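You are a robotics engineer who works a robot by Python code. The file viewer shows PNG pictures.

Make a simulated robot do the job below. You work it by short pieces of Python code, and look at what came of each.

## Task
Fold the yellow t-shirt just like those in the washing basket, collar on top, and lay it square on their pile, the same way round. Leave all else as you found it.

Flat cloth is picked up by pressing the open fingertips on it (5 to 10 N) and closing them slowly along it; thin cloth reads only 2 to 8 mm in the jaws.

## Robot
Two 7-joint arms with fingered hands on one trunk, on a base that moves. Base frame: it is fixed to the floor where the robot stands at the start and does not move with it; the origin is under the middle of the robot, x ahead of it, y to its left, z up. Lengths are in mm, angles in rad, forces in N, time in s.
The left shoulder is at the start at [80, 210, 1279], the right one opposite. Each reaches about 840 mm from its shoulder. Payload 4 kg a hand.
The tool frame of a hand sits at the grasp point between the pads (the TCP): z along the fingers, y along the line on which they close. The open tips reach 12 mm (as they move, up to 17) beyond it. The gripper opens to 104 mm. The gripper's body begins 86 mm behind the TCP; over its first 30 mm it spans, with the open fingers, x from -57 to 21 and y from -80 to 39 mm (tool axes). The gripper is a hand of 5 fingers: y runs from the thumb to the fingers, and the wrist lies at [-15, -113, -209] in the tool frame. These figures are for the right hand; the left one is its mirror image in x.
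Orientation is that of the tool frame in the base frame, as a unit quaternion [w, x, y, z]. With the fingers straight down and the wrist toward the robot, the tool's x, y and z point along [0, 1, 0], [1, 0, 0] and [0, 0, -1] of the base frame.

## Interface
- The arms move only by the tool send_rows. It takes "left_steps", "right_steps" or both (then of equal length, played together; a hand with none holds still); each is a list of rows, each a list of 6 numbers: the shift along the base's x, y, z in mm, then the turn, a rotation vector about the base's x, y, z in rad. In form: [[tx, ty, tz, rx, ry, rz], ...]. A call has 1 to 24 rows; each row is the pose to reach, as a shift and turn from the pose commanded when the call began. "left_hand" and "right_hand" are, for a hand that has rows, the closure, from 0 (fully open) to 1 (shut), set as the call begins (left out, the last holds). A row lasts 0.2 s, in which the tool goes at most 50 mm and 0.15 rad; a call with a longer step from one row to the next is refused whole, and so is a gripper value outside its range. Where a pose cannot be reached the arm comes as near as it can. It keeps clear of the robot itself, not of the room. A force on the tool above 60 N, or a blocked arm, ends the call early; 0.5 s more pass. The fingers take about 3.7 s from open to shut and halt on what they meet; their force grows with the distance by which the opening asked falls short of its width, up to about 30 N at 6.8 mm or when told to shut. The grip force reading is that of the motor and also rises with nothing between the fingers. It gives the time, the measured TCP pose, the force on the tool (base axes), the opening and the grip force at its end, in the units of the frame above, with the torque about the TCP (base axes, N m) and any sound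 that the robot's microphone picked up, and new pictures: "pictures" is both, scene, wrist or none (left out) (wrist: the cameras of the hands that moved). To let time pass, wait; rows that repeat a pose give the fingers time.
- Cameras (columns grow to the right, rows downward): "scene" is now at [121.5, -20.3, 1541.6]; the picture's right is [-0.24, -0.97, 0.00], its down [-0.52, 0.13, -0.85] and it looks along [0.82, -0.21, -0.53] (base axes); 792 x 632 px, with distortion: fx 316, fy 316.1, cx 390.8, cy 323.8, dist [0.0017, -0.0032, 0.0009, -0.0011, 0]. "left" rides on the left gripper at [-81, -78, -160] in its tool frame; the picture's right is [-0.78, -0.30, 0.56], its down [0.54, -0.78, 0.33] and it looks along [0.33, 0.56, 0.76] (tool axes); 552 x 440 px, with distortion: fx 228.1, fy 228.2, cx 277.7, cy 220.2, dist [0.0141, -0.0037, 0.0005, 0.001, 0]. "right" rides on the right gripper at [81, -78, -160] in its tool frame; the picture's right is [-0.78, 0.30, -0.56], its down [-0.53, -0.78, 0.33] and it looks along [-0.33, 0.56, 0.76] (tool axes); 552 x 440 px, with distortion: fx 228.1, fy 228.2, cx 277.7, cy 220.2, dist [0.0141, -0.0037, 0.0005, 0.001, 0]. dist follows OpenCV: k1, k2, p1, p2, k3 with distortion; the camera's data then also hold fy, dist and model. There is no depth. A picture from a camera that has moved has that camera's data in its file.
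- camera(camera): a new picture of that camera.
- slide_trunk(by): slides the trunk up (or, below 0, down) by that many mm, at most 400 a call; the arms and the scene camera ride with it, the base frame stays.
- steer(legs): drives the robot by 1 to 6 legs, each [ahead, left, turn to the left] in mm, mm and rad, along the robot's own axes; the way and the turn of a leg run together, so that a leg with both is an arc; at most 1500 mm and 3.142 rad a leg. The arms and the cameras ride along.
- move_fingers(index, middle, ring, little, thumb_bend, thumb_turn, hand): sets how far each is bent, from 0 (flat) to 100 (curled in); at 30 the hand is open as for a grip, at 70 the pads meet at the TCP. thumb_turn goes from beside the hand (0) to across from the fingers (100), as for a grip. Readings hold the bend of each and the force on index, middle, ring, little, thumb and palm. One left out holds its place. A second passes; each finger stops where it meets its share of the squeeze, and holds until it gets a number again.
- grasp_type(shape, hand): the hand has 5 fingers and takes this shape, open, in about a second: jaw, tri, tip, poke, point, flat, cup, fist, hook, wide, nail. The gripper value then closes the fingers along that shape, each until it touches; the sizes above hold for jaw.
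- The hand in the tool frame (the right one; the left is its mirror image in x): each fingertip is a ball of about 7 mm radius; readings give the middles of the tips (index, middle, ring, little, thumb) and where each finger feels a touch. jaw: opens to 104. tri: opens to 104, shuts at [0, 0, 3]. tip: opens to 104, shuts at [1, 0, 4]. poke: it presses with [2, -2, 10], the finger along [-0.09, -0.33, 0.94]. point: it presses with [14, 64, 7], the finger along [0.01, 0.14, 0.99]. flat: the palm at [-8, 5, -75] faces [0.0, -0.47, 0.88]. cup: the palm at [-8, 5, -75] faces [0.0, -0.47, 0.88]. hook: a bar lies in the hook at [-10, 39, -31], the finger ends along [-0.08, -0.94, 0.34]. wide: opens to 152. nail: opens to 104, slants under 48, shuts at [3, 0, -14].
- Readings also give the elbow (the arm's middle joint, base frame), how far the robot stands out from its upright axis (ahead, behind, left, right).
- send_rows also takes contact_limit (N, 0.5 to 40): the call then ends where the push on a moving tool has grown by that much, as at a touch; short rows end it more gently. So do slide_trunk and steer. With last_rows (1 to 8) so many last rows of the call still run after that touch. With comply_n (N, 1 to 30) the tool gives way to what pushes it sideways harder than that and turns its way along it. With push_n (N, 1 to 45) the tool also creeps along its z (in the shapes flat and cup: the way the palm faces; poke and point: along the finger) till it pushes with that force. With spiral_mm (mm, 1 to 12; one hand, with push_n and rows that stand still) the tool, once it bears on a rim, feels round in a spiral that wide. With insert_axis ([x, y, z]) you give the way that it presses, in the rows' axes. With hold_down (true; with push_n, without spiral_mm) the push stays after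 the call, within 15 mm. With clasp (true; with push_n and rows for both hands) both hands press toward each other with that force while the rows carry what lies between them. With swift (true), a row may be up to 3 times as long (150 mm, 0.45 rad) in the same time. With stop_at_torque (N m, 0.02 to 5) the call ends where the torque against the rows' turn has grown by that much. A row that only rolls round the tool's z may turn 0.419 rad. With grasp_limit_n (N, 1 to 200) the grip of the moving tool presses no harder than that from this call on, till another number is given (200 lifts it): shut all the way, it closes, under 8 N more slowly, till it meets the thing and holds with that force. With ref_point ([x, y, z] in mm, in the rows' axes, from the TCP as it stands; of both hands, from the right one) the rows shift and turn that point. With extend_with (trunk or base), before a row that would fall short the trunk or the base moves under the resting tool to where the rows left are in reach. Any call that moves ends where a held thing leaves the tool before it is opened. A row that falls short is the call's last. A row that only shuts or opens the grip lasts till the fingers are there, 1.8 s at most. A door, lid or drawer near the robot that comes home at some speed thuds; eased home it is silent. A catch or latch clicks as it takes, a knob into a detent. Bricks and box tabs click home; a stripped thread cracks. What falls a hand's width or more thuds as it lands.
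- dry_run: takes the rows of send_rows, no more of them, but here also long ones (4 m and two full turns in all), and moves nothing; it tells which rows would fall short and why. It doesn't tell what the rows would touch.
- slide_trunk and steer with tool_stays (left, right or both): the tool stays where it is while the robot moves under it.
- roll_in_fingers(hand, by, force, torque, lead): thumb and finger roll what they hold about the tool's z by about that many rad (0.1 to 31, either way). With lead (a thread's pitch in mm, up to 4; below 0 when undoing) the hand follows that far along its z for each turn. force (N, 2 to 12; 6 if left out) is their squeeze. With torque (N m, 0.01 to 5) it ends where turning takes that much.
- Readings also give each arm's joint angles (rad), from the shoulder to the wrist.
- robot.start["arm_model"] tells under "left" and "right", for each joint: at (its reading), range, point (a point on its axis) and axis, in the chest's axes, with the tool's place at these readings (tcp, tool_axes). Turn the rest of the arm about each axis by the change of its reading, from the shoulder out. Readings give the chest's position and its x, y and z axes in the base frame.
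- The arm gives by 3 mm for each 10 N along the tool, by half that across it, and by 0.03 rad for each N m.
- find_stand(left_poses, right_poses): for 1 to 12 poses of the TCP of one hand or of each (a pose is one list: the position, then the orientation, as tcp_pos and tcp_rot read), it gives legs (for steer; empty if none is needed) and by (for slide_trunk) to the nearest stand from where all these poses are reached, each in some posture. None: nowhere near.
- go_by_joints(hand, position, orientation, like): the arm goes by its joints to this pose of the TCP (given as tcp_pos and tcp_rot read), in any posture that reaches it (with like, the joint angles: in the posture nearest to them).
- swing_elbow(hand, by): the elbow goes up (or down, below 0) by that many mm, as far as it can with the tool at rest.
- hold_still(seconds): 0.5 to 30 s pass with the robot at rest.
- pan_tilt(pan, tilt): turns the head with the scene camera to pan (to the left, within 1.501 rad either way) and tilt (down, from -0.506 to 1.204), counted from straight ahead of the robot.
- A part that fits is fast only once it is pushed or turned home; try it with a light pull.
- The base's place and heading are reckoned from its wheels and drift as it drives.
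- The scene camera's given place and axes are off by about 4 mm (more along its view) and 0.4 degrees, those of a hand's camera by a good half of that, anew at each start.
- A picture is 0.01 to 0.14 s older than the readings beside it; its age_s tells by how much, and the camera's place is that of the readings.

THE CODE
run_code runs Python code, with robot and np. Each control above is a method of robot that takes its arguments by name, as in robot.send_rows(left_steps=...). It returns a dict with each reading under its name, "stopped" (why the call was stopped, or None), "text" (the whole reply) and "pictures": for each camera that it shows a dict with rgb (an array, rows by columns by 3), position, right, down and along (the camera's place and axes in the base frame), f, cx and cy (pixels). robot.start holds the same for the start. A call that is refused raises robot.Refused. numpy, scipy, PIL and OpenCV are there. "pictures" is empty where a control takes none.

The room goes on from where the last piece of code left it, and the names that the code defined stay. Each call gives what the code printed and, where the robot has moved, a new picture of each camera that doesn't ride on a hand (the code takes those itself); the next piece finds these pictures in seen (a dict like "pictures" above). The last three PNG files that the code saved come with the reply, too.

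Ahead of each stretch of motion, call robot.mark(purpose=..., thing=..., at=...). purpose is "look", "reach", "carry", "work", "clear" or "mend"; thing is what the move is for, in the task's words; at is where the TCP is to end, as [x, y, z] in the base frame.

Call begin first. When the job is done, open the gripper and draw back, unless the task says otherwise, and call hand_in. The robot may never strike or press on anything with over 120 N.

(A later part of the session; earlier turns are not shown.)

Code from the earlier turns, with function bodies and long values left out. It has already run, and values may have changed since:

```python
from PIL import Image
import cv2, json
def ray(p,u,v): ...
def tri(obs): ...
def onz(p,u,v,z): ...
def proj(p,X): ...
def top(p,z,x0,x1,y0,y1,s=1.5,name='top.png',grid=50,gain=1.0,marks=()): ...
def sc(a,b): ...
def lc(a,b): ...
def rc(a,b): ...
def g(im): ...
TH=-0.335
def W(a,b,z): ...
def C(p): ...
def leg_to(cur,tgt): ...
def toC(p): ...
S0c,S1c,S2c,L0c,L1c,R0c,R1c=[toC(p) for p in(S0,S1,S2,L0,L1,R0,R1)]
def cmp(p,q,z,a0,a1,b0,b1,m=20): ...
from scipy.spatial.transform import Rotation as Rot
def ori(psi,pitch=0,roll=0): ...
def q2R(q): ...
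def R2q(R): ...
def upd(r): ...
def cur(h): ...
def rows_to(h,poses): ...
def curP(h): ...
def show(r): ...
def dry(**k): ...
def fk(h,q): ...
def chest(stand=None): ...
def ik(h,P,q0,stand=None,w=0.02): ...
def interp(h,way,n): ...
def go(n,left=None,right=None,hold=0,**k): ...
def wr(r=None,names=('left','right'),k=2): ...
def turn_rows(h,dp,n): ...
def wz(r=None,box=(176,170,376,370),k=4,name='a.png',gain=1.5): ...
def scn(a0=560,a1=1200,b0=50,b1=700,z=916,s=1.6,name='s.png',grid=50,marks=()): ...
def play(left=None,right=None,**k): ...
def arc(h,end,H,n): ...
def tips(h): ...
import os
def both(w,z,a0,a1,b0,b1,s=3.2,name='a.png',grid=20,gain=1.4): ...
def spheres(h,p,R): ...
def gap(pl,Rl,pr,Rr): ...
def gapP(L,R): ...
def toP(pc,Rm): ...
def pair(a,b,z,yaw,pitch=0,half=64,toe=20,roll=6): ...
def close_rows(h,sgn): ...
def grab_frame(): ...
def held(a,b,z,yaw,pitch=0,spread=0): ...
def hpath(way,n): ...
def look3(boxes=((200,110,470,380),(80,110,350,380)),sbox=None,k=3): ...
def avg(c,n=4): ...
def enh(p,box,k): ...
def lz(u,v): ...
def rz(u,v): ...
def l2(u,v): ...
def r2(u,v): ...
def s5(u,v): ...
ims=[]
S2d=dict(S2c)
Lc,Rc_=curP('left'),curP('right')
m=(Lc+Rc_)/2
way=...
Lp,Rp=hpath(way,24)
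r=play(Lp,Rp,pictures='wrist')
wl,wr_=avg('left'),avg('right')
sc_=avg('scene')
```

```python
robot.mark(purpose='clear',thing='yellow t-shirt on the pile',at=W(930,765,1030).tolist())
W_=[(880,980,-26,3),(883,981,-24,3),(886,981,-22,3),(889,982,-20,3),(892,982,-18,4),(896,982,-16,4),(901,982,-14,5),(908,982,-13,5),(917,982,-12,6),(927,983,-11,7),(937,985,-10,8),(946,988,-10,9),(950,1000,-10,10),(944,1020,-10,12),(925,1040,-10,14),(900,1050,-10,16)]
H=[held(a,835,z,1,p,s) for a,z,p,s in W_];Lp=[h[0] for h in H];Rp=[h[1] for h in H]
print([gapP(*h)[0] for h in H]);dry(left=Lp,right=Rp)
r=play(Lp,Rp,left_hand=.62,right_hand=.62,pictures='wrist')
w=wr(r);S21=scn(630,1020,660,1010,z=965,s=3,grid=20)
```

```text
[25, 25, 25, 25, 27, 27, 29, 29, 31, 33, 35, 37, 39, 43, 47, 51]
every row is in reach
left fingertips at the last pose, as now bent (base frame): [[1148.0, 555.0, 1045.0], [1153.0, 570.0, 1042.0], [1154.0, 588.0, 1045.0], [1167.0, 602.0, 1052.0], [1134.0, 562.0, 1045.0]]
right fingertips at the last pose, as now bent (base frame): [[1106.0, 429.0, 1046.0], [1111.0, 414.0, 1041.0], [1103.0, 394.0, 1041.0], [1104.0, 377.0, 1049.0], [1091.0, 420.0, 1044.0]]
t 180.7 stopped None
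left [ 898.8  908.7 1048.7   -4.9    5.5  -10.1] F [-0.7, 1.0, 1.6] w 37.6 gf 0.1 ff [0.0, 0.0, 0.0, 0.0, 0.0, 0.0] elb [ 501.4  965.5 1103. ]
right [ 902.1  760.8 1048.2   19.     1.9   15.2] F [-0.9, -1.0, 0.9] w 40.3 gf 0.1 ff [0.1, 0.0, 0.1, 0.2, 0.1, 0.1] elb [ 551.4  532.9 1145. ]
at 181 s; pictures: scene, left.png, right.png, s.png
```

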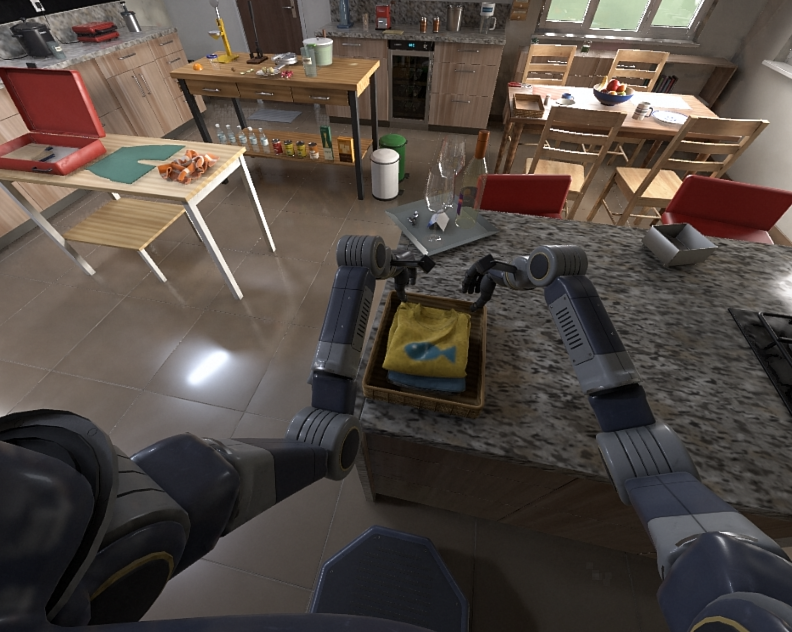

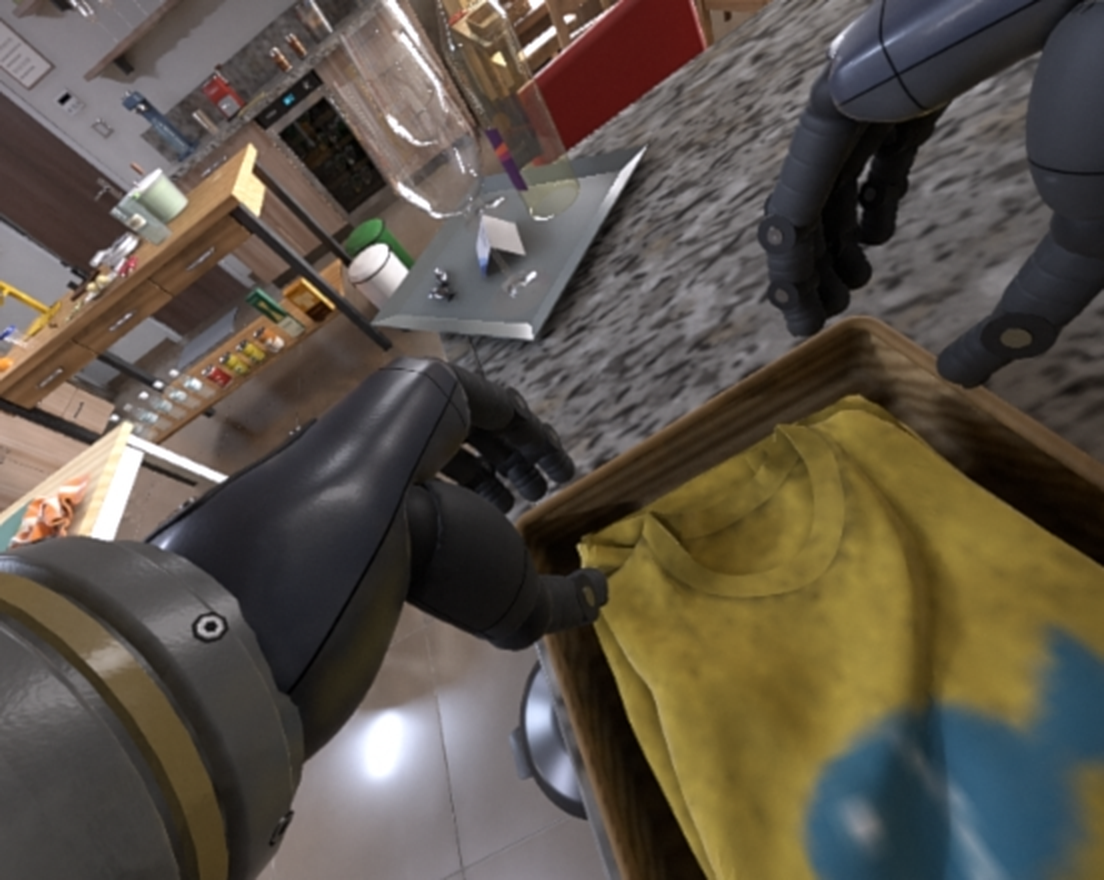

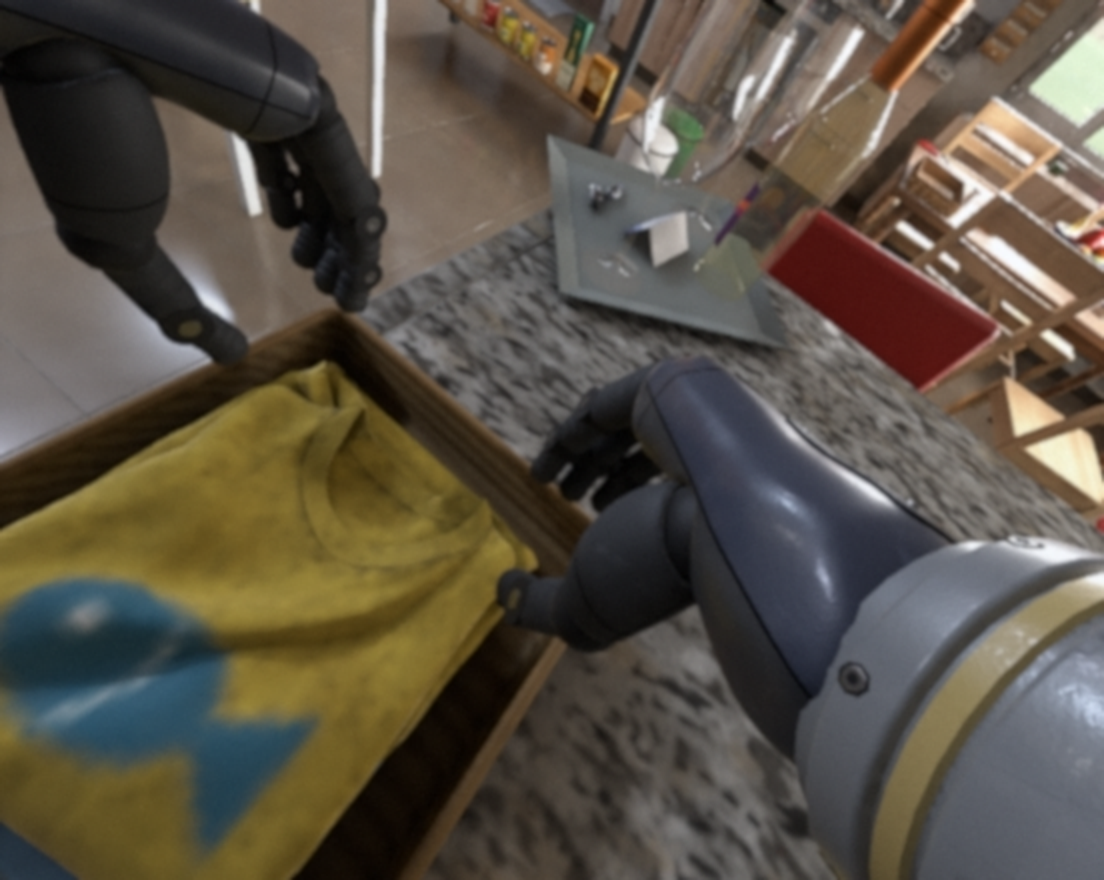

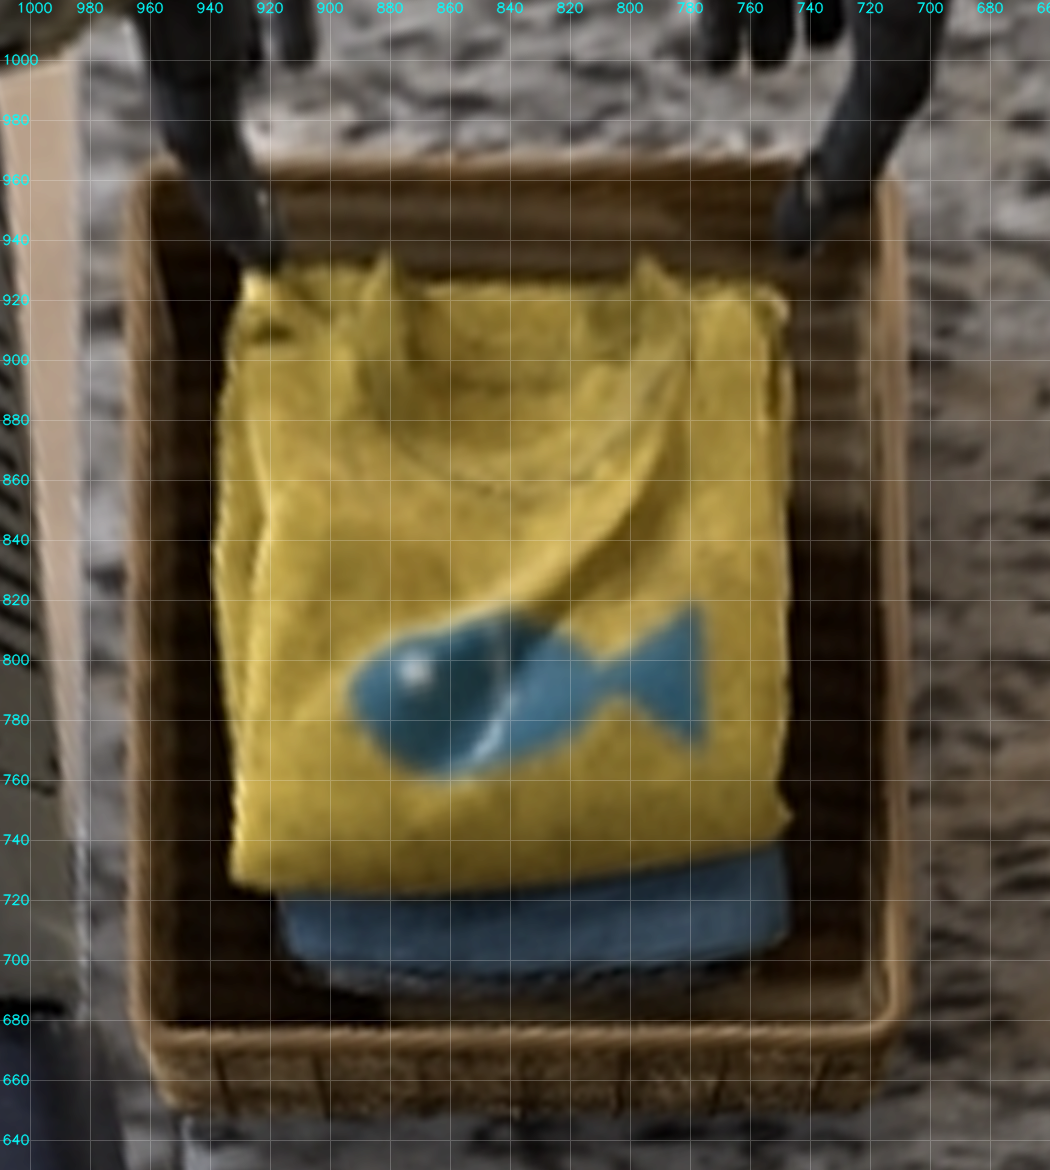

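```python
wl,wr_=avg('left',6),avg('right',6);sc_=avg('scene',6);sc_['position']=sc_['position']+np.array([8.,-1,0])
print('neckL',tri([l2(648,513),r2(362,408)]),'neckR',tri([l2(780,423),r2(487,502)]))
print('eye',tri([l2(862,824),r2(88,612)]),'tail top',tri([l2(1052,628),r2(320,717)]),'hemL',tri([l2(581,542),r2(327,362)]),'hemR',tri([l2(857,395),r2(535,560)]))
def hmap(p,q,a0=700,a1=950,b0=725,b1=955,zs=np.arange(940,1015,1.5),s=1.5):
    sc=[]
    for z in zs:
        A,B=[cv2.cvtColor(top(x,z,a0,a1,b0,b1,s,None),cv2.COLOR_RGB2GRAY).astype(np.float32) for x in(p,q)]
        ok=cv2.erode(((A>0)&(B>0)).astype(np.uint8),np.ones((15,15)))
        A,B=[cv2.GaussianBlur(np.log(x+5),(0,0),1.5)-cv2.GaussianBlur(np.log(x+5),(0,0),6) for x in(A,B)]
        f=lambda x:cv2.GaussianBlur(x,(0,0),9)
        sc.append(f(A*B)/np.sqrt(f(A*A)*f(B*B)+1e-12)*ok)
    sc=np.array(sc);Zm=zs[sc.argmax(0)];Q=sc.max(0)
    print('   b:',' '.join('%4d'%b for b in range(930,735,-15)))
    for a in range(930,715,-15):
        print(a,' ',' '.join(('%4d'%Zm[int((a1-a)*s),int((b1-b)*s)] if Q[int((a1-a)*s),int((b1-b)*s)]>.6 else '   .') for b in range(930,735,-15)))
hmap(wl,wr_)
ims=[]
for p in(wl,wr_):
    top(p,972,680,980,700,980,2.7,'t.png',grid=20,gain=1.5);ims.append(np.array(Image.open('t.png')))
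os.remove('t.png');Image.fromarray(np.hstack(ims)).save('a.png')
```

```text
neckL (array([913. , 879.5, 989.8]), [1.8, 1.8]) neckR (array([926.7, 794.3, 976.9]), [1.6, 1.6])
eye (array([778.6, 870. , 992.3]), [0.5, 0.5]) tail top (array([803.2, 780.1, 987.1]), [0.3, 0.3]) hemL (array([925.2, 922.3, 977.2]), [1.6, 1.6]) hemR (array([925. , 750.8, 964.3]), [1.3, 1.3])
   b:  930  915  900  885  870  855  840  825  810  795  780  765  750
930    968    .  986  982    . 1013  980  977  971    .  973  971  965
915      .    .  979  997 1004  995  989  989  968  968    .    .    .
900      .    .    .    .  983 1013 1006 1009    .  968  973    .    .
885      .    .  974  976  977    .  991    .  965  971  973  980  956
870    961    .    .  974  974  974    .    .  967  974  973    .  959
855    961    .    .  974  976  979    .    .    .  976  973  964  964
840    959    .    .    .  974    .    .  973  977  976  971  968  968
825    958    .  983    .  980  976  973  979  977  974  974  973  971
810    958    .  979  979  979  976  979  979  977  977    .    .    .
795    961    .  979  974    .  986  982  979  980    .    .    .    .
780      .    .    .    .  986  982  980  980    .    .    .    .    .
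765      .    .    .    .    .    .    .    .    .    .    .    .    .
750      .    .    .    .    .    .    .    .    .    .    .    .    .
735      .    .    .    .    .    .    .    .    .    .    .    .    .
720      .    .    .    .    .    .    .    .    .    .    .    .    .
at 181 s; pictures: a.png
```

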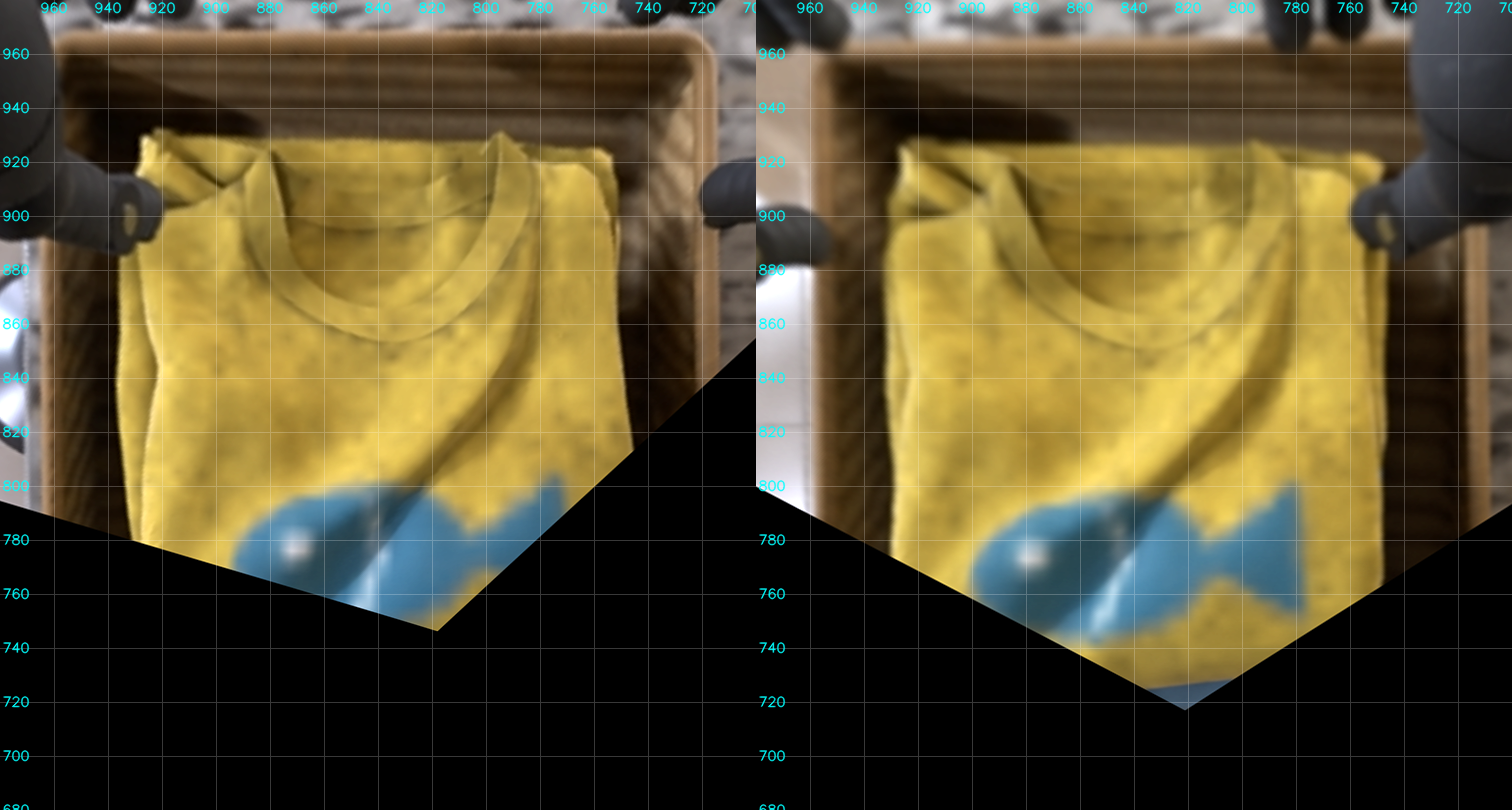

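```python
robot.mark(purpose='clear',thing='yellow t-shirt on the pile',at=W(735,735,1060).tolist())
r=go(8,left=[(735,935,1060,-10,0,-6)],right=[(735,735,1060,14,0,6)],left_hand=0,right_hand=0)
wl,wr_=avg('left',6),avg('right',6);sc_=avg('scene',6);sc_['position']=sc_['position']+np.array([8.,-1,0])
Image.fromarray(enh(wl,(200,60,552,400),3)).save('left.png');Image.fromarray(enh(wr_,(0,60,352,400),3)).save('right.png')
ims=[]
for p in(wl,wr_):
    top(p,958,660,980,700,980,2.7,'t.png',grid=20,gain=1.5);ims.append(np.array(Image.open('t.png')))
os.remove('t.png');Image.fromarray(np.hstack(ims)).save('a.png')
hmap(wl,wr_,zs=np.arange(925,1015,1.5))
```

```text
t 183.4 stopped None
left [ 735.2  934.4 1059.3   -9.7   -0.1   -6.1] F [-0.5, 1.1, 2.3] w 96.1 gf 0.1 ff [0.0, 0.0, 0.0, 0.0, 0.1, 0.0] elb [ 412.9  991.9 1056. ]
right [ 734.8  735.3 1060.5   14.1   -0.     5.8] F [1.5, -1.1, 1.3] w 97.7 gf 0.0 ff [0.0, 0.0, 0.0, 0.0, 0.1, 0.0] elb [ 450.3  525.3 1078. ]
   b:  930  915  900  885  870  855  840  825  810  795  780  765  750
930    967    .  929  928    .    .    .    .    .    .    .    .  967
915    964    .    .  931    .    .    .    .    .    .    .  970  967
900      .    .    .  985  983    .    .    .    .  968  973    .    .
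885    974    .  974  977  980    .    .    .  964  973  976  980    .
870      .  979    .  979    .    .    .    .    .  974  974  980    .
855    938  985    .    .    .  986    .    .    .  976  973  982    .
840    959    .    .    .  946  992    .  970  976  974  974  986  974
825    958  995  979  944  952  956  968  979  977  973  974  977  976
810    958    .    .  967    .  968  979  977  977  976    .  979  979
795    961    .  977    .    .    .  983  979  982  980  989  982  982
780    965  970  982    .    .  985  980  980    .  988  991  983  982
765    970  970    .  989  980  979  980  980  985  997  991  980  979
750    973  973    .  992  998  982  983  925  925  925  928  925  979
735    974  976    .    .  992    .  925  925  925  925  925  925  947
720      .    .    .    .    .    .  925  925    .  925  925  925  925
at 190 s; pictures: scene, left.png, right.png, a.png
```

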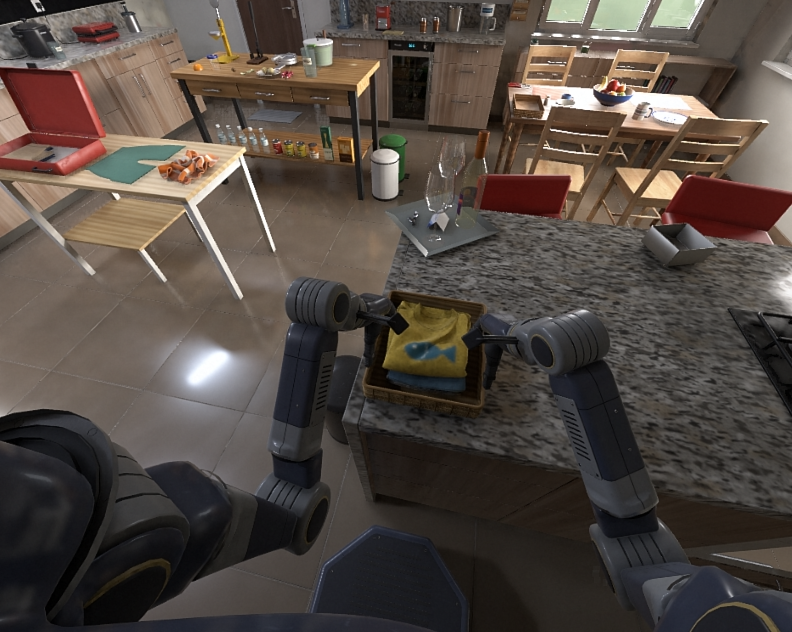

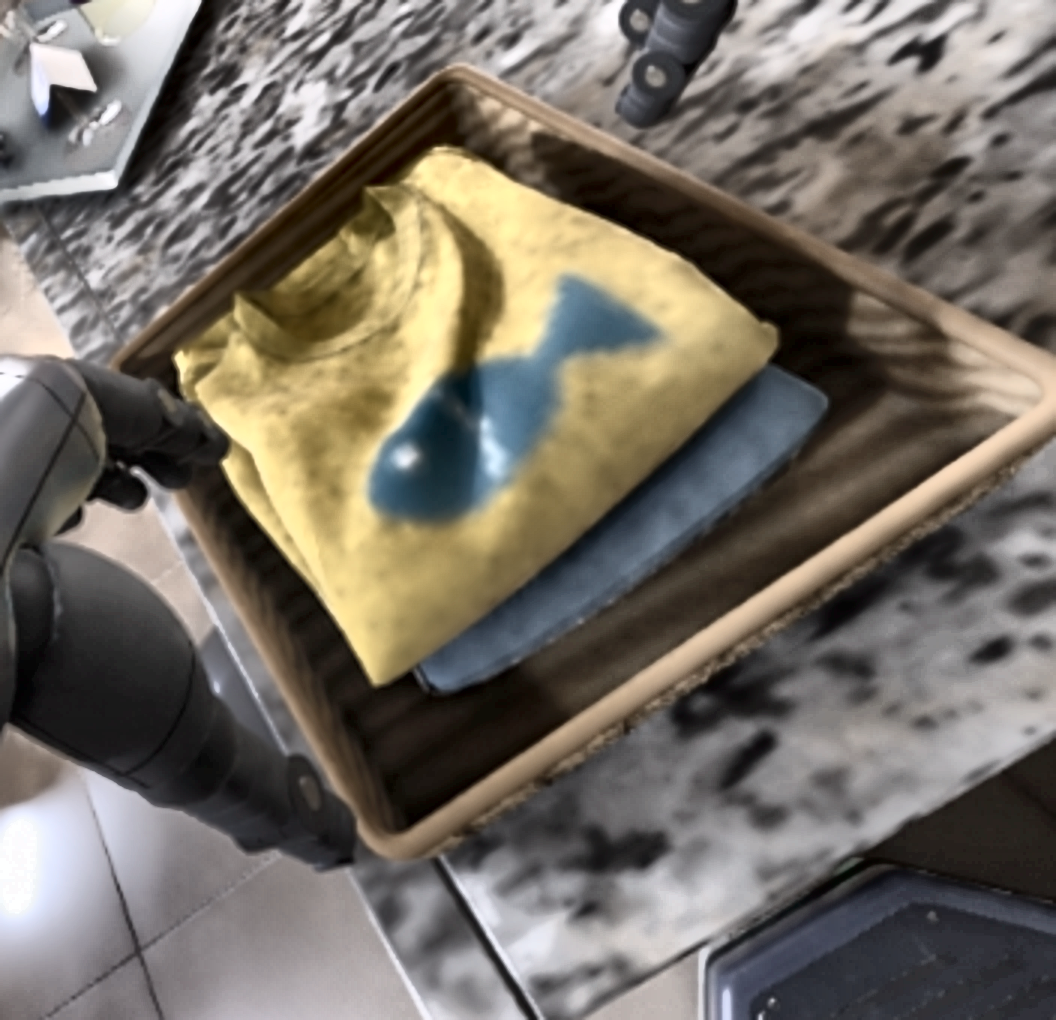

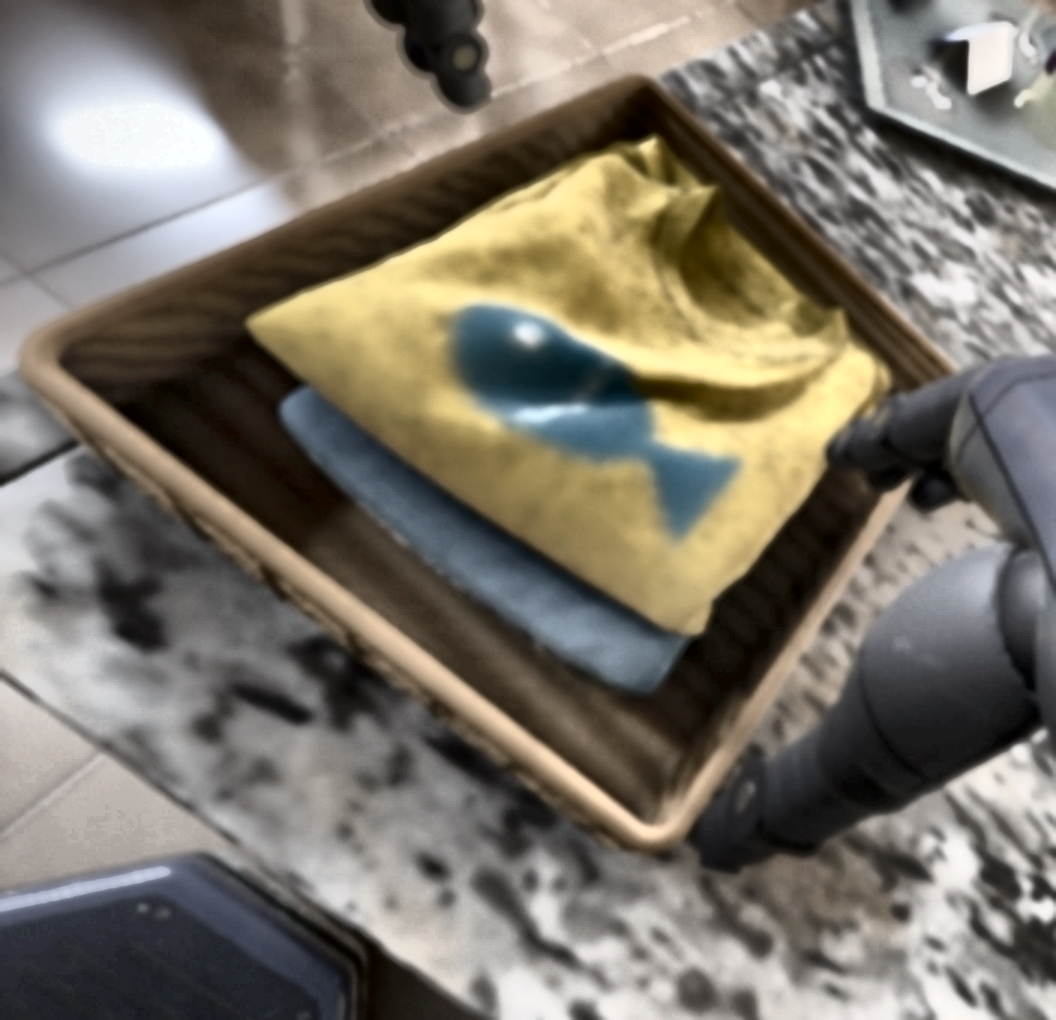

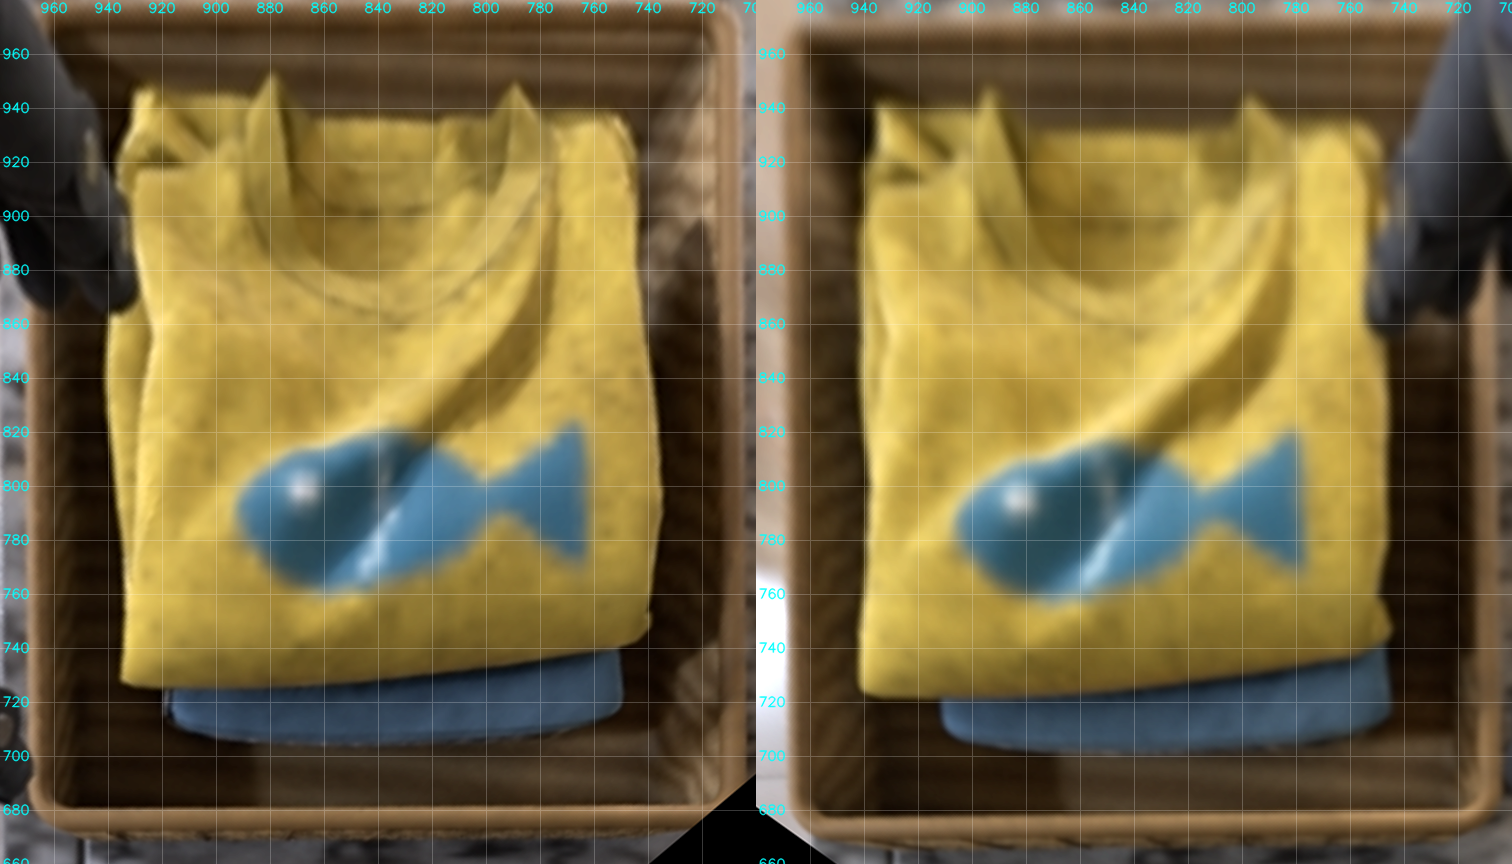

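```python
def at_row(h,a,b,z,psi,pitch,roll):
    Rm=Rot.from_euler('z',-TH)*ori(psi,pitch,roll);t=np.array([11. if h=='left' else -11.,59,4])
    p=np.array([a,b,z])-Rm.apply(t);return (*p,psi,pitch,roll)
La=[at_row('left',760,885,z,-22,-7,-8) for z in(1015,968)];Ra=[at_row('right',770,790,z,24,-7,8) for z in(1015,968)]
print(np.round(La,1),np.round(Ra,1))
Lp=interp('left',La,9);Rp=interp('right',Ra,9);print([gapP(a,b)[0] for a,b in zip(Lp,Rp)])
dry(left=Lp,right=Rp)
robot.mark(purpose='work',thing='yellow t-shirt: press the fold flat and square it on the pile',at=W(*Ra[1][:3]).tolist())
r=play(Lp,Rp)
print(tips('left'),tips('right'))
w=wr(None);S22=scn(630,1020,660,1010,z=960,s=3,grid=20)
```

```text
[[ 702.5  897.1 1027.6  -22.    -7.    -8. ]
 [ 702.5  897.1  980.6  -22.    -7.    -8. ]] [[ 712.9  775.9 1027.6   24.    -7.     8. ]
 [ 712.9  775.9  980.6   24.    -7.     8. ]]
[55, 48, 39, 29, 18, 14, 14, 14, 14]
every row is in reach
left fingertips at the last pose, as now bent (base frame): [[997.0, 574.0, 971.0], [1009.0, 586.0, 968.0], [1021.0, 598.0, 969.0], [1029.0, 613.0, 985.0], [914.0, 656.0, 986.0]]
right fingertips at the last pose, as now bent (base frame): [[984.0, 509.0, 971.0], [987.0, 492.0, 967.0], [989.0, 476.0, 969.0], [991.0, 458.0, 986.0], [869.0, 493.0, 986.0]]
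t 194.5 stopped None
left [702.5 897.1 983.4 -22.3  -6.3  -7.9] F [0.3, -1.2, 7.5] w 95.8 gf 0.1 ff [0.0, 0.0, 0.0, 0.0, 0.1, 0.1] elb [ 377.2 1005.9 1048. ]
right [713.5 775.6 983.5  23.8  -6.1   7.6] F [-0.3, -1.2, 8.8] w 97.3 gf 0.0 ff [0.1, 0.0, 0.0, 0.0, 0.1, 0.1] elb [ 430.5  539.5 1066. ]
[[753.6 868.8 975. ]
 [760.2 884.7 972.4]
 [767.8 900.4 972.5]
 [769.9 916.4 989.4]
 [647.2 919.9 988.7]] [[761.7 804.  975.9]
 [770.5 789.3 971.4]
 [778.7 775.  973.1]
 [784.8 758.  990.4]
 [658.2 751.9 988. ]]
at 196 s; pictures: scene, left.png, right.png, s.png
```

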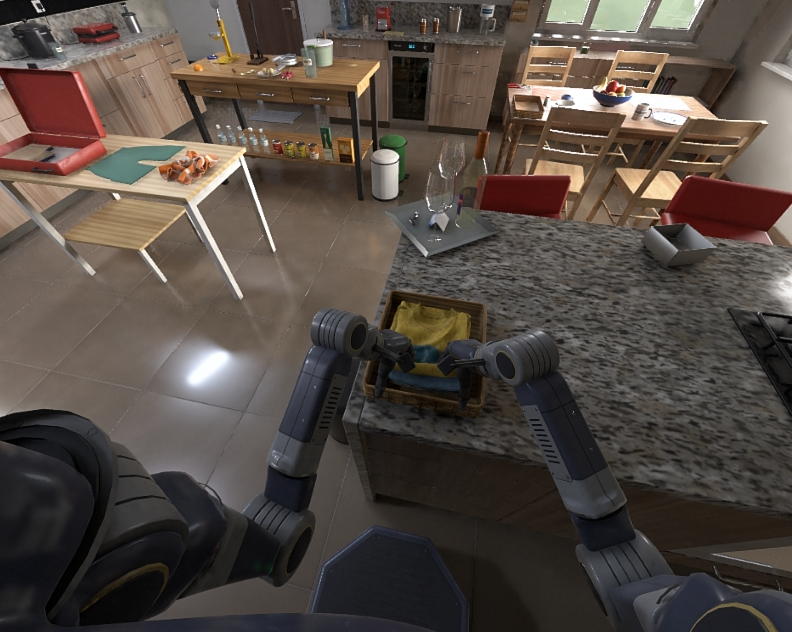

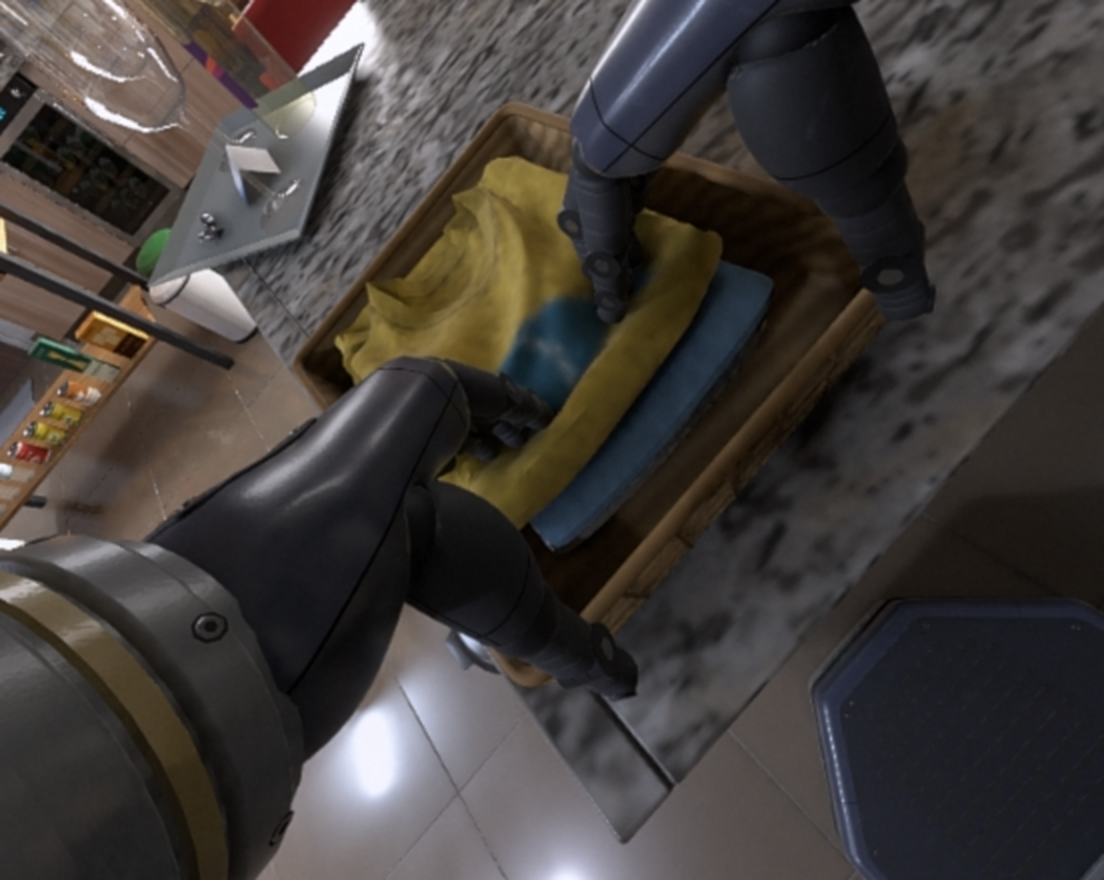

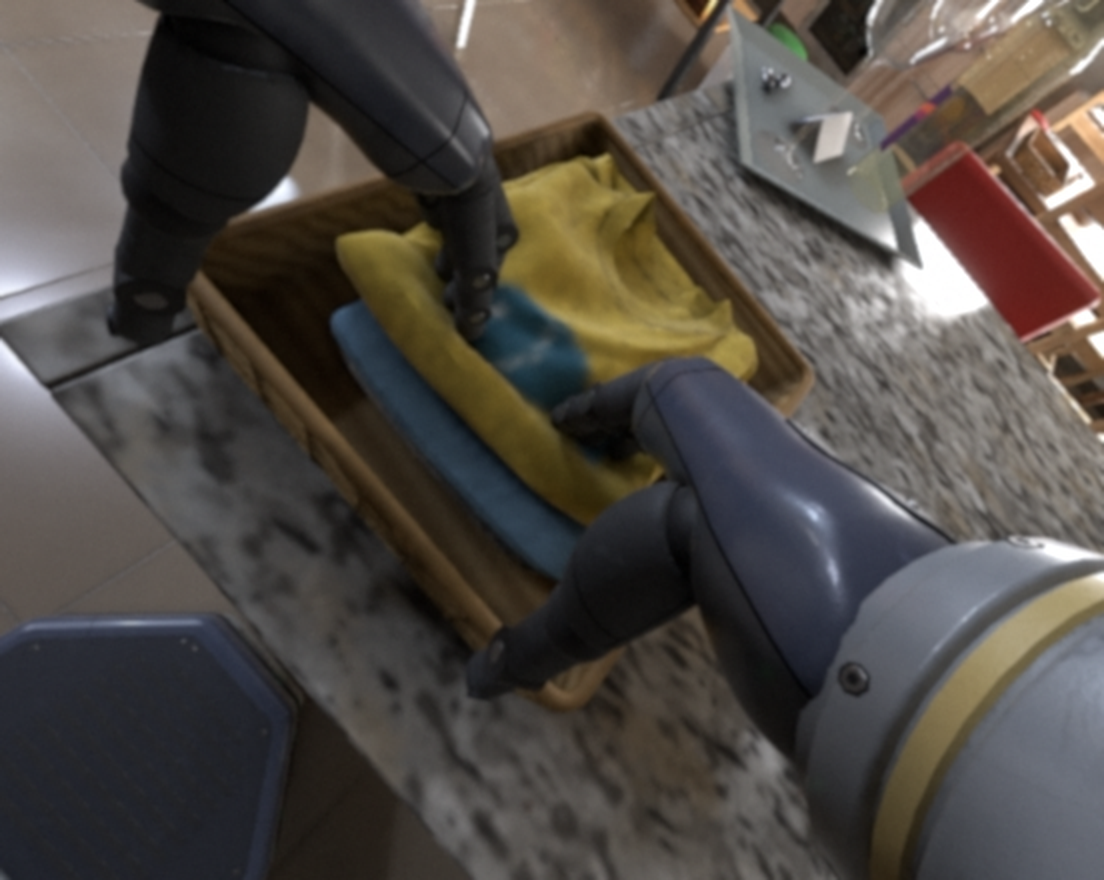

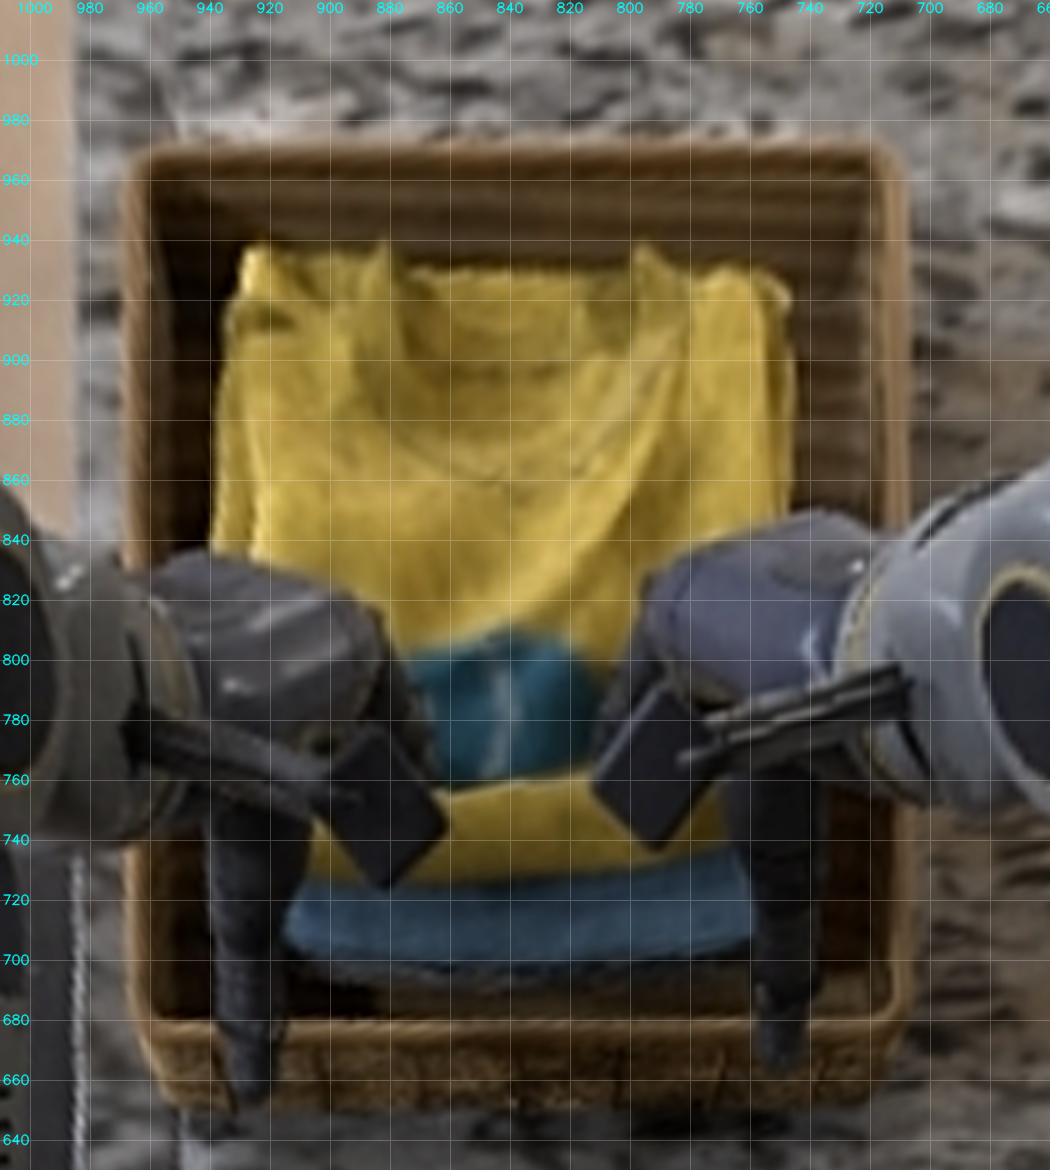

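```python
def rel(ds): return [list(map(float,np.r_[W(*d),0,0,0])) for d in ds]
ts=[0,0,.12,.3,.5,.7,.88,1]
Lr=rel([(-13*t,-2*t,min(3.6,2*(i+1))) for i,t in enumerate(ts)]);Rr=rel([(-19*t,-3*t,min(3.9,2*(i+1))) for i,t in enumerate(ts)])
r=robot.send_rows(left_steps=Lr,right_steps=Rr,pictures='wrist');show(r)
w=wr(r);S23=scn(630,1020,660,1010,z=960,s=3,grid=20)
```

```text
t 201.0 stopped None
left [689.8 895.2 985.2 -22.4  -6.8  -7.9] F [0.8, 0.5, 3.2] w 96.1 gf 0.2 ff [0.0, 0.1, 0.1, 0.0, 0.0, 0.0] elb [ 368.7 1009.3 1046. ]
right [694.1 772.8 985.9  24.   -6.7   7.9] F [2.9, -0.2, 3.8] w 95.8 gf 0.0 ff [0.0, 0.0, 0.0, 0.0, 0.1, 0.1] elb [ 412.8  545.  1060. ]
at 203 s; pictures: scene, left.png, right.png, s.png
```

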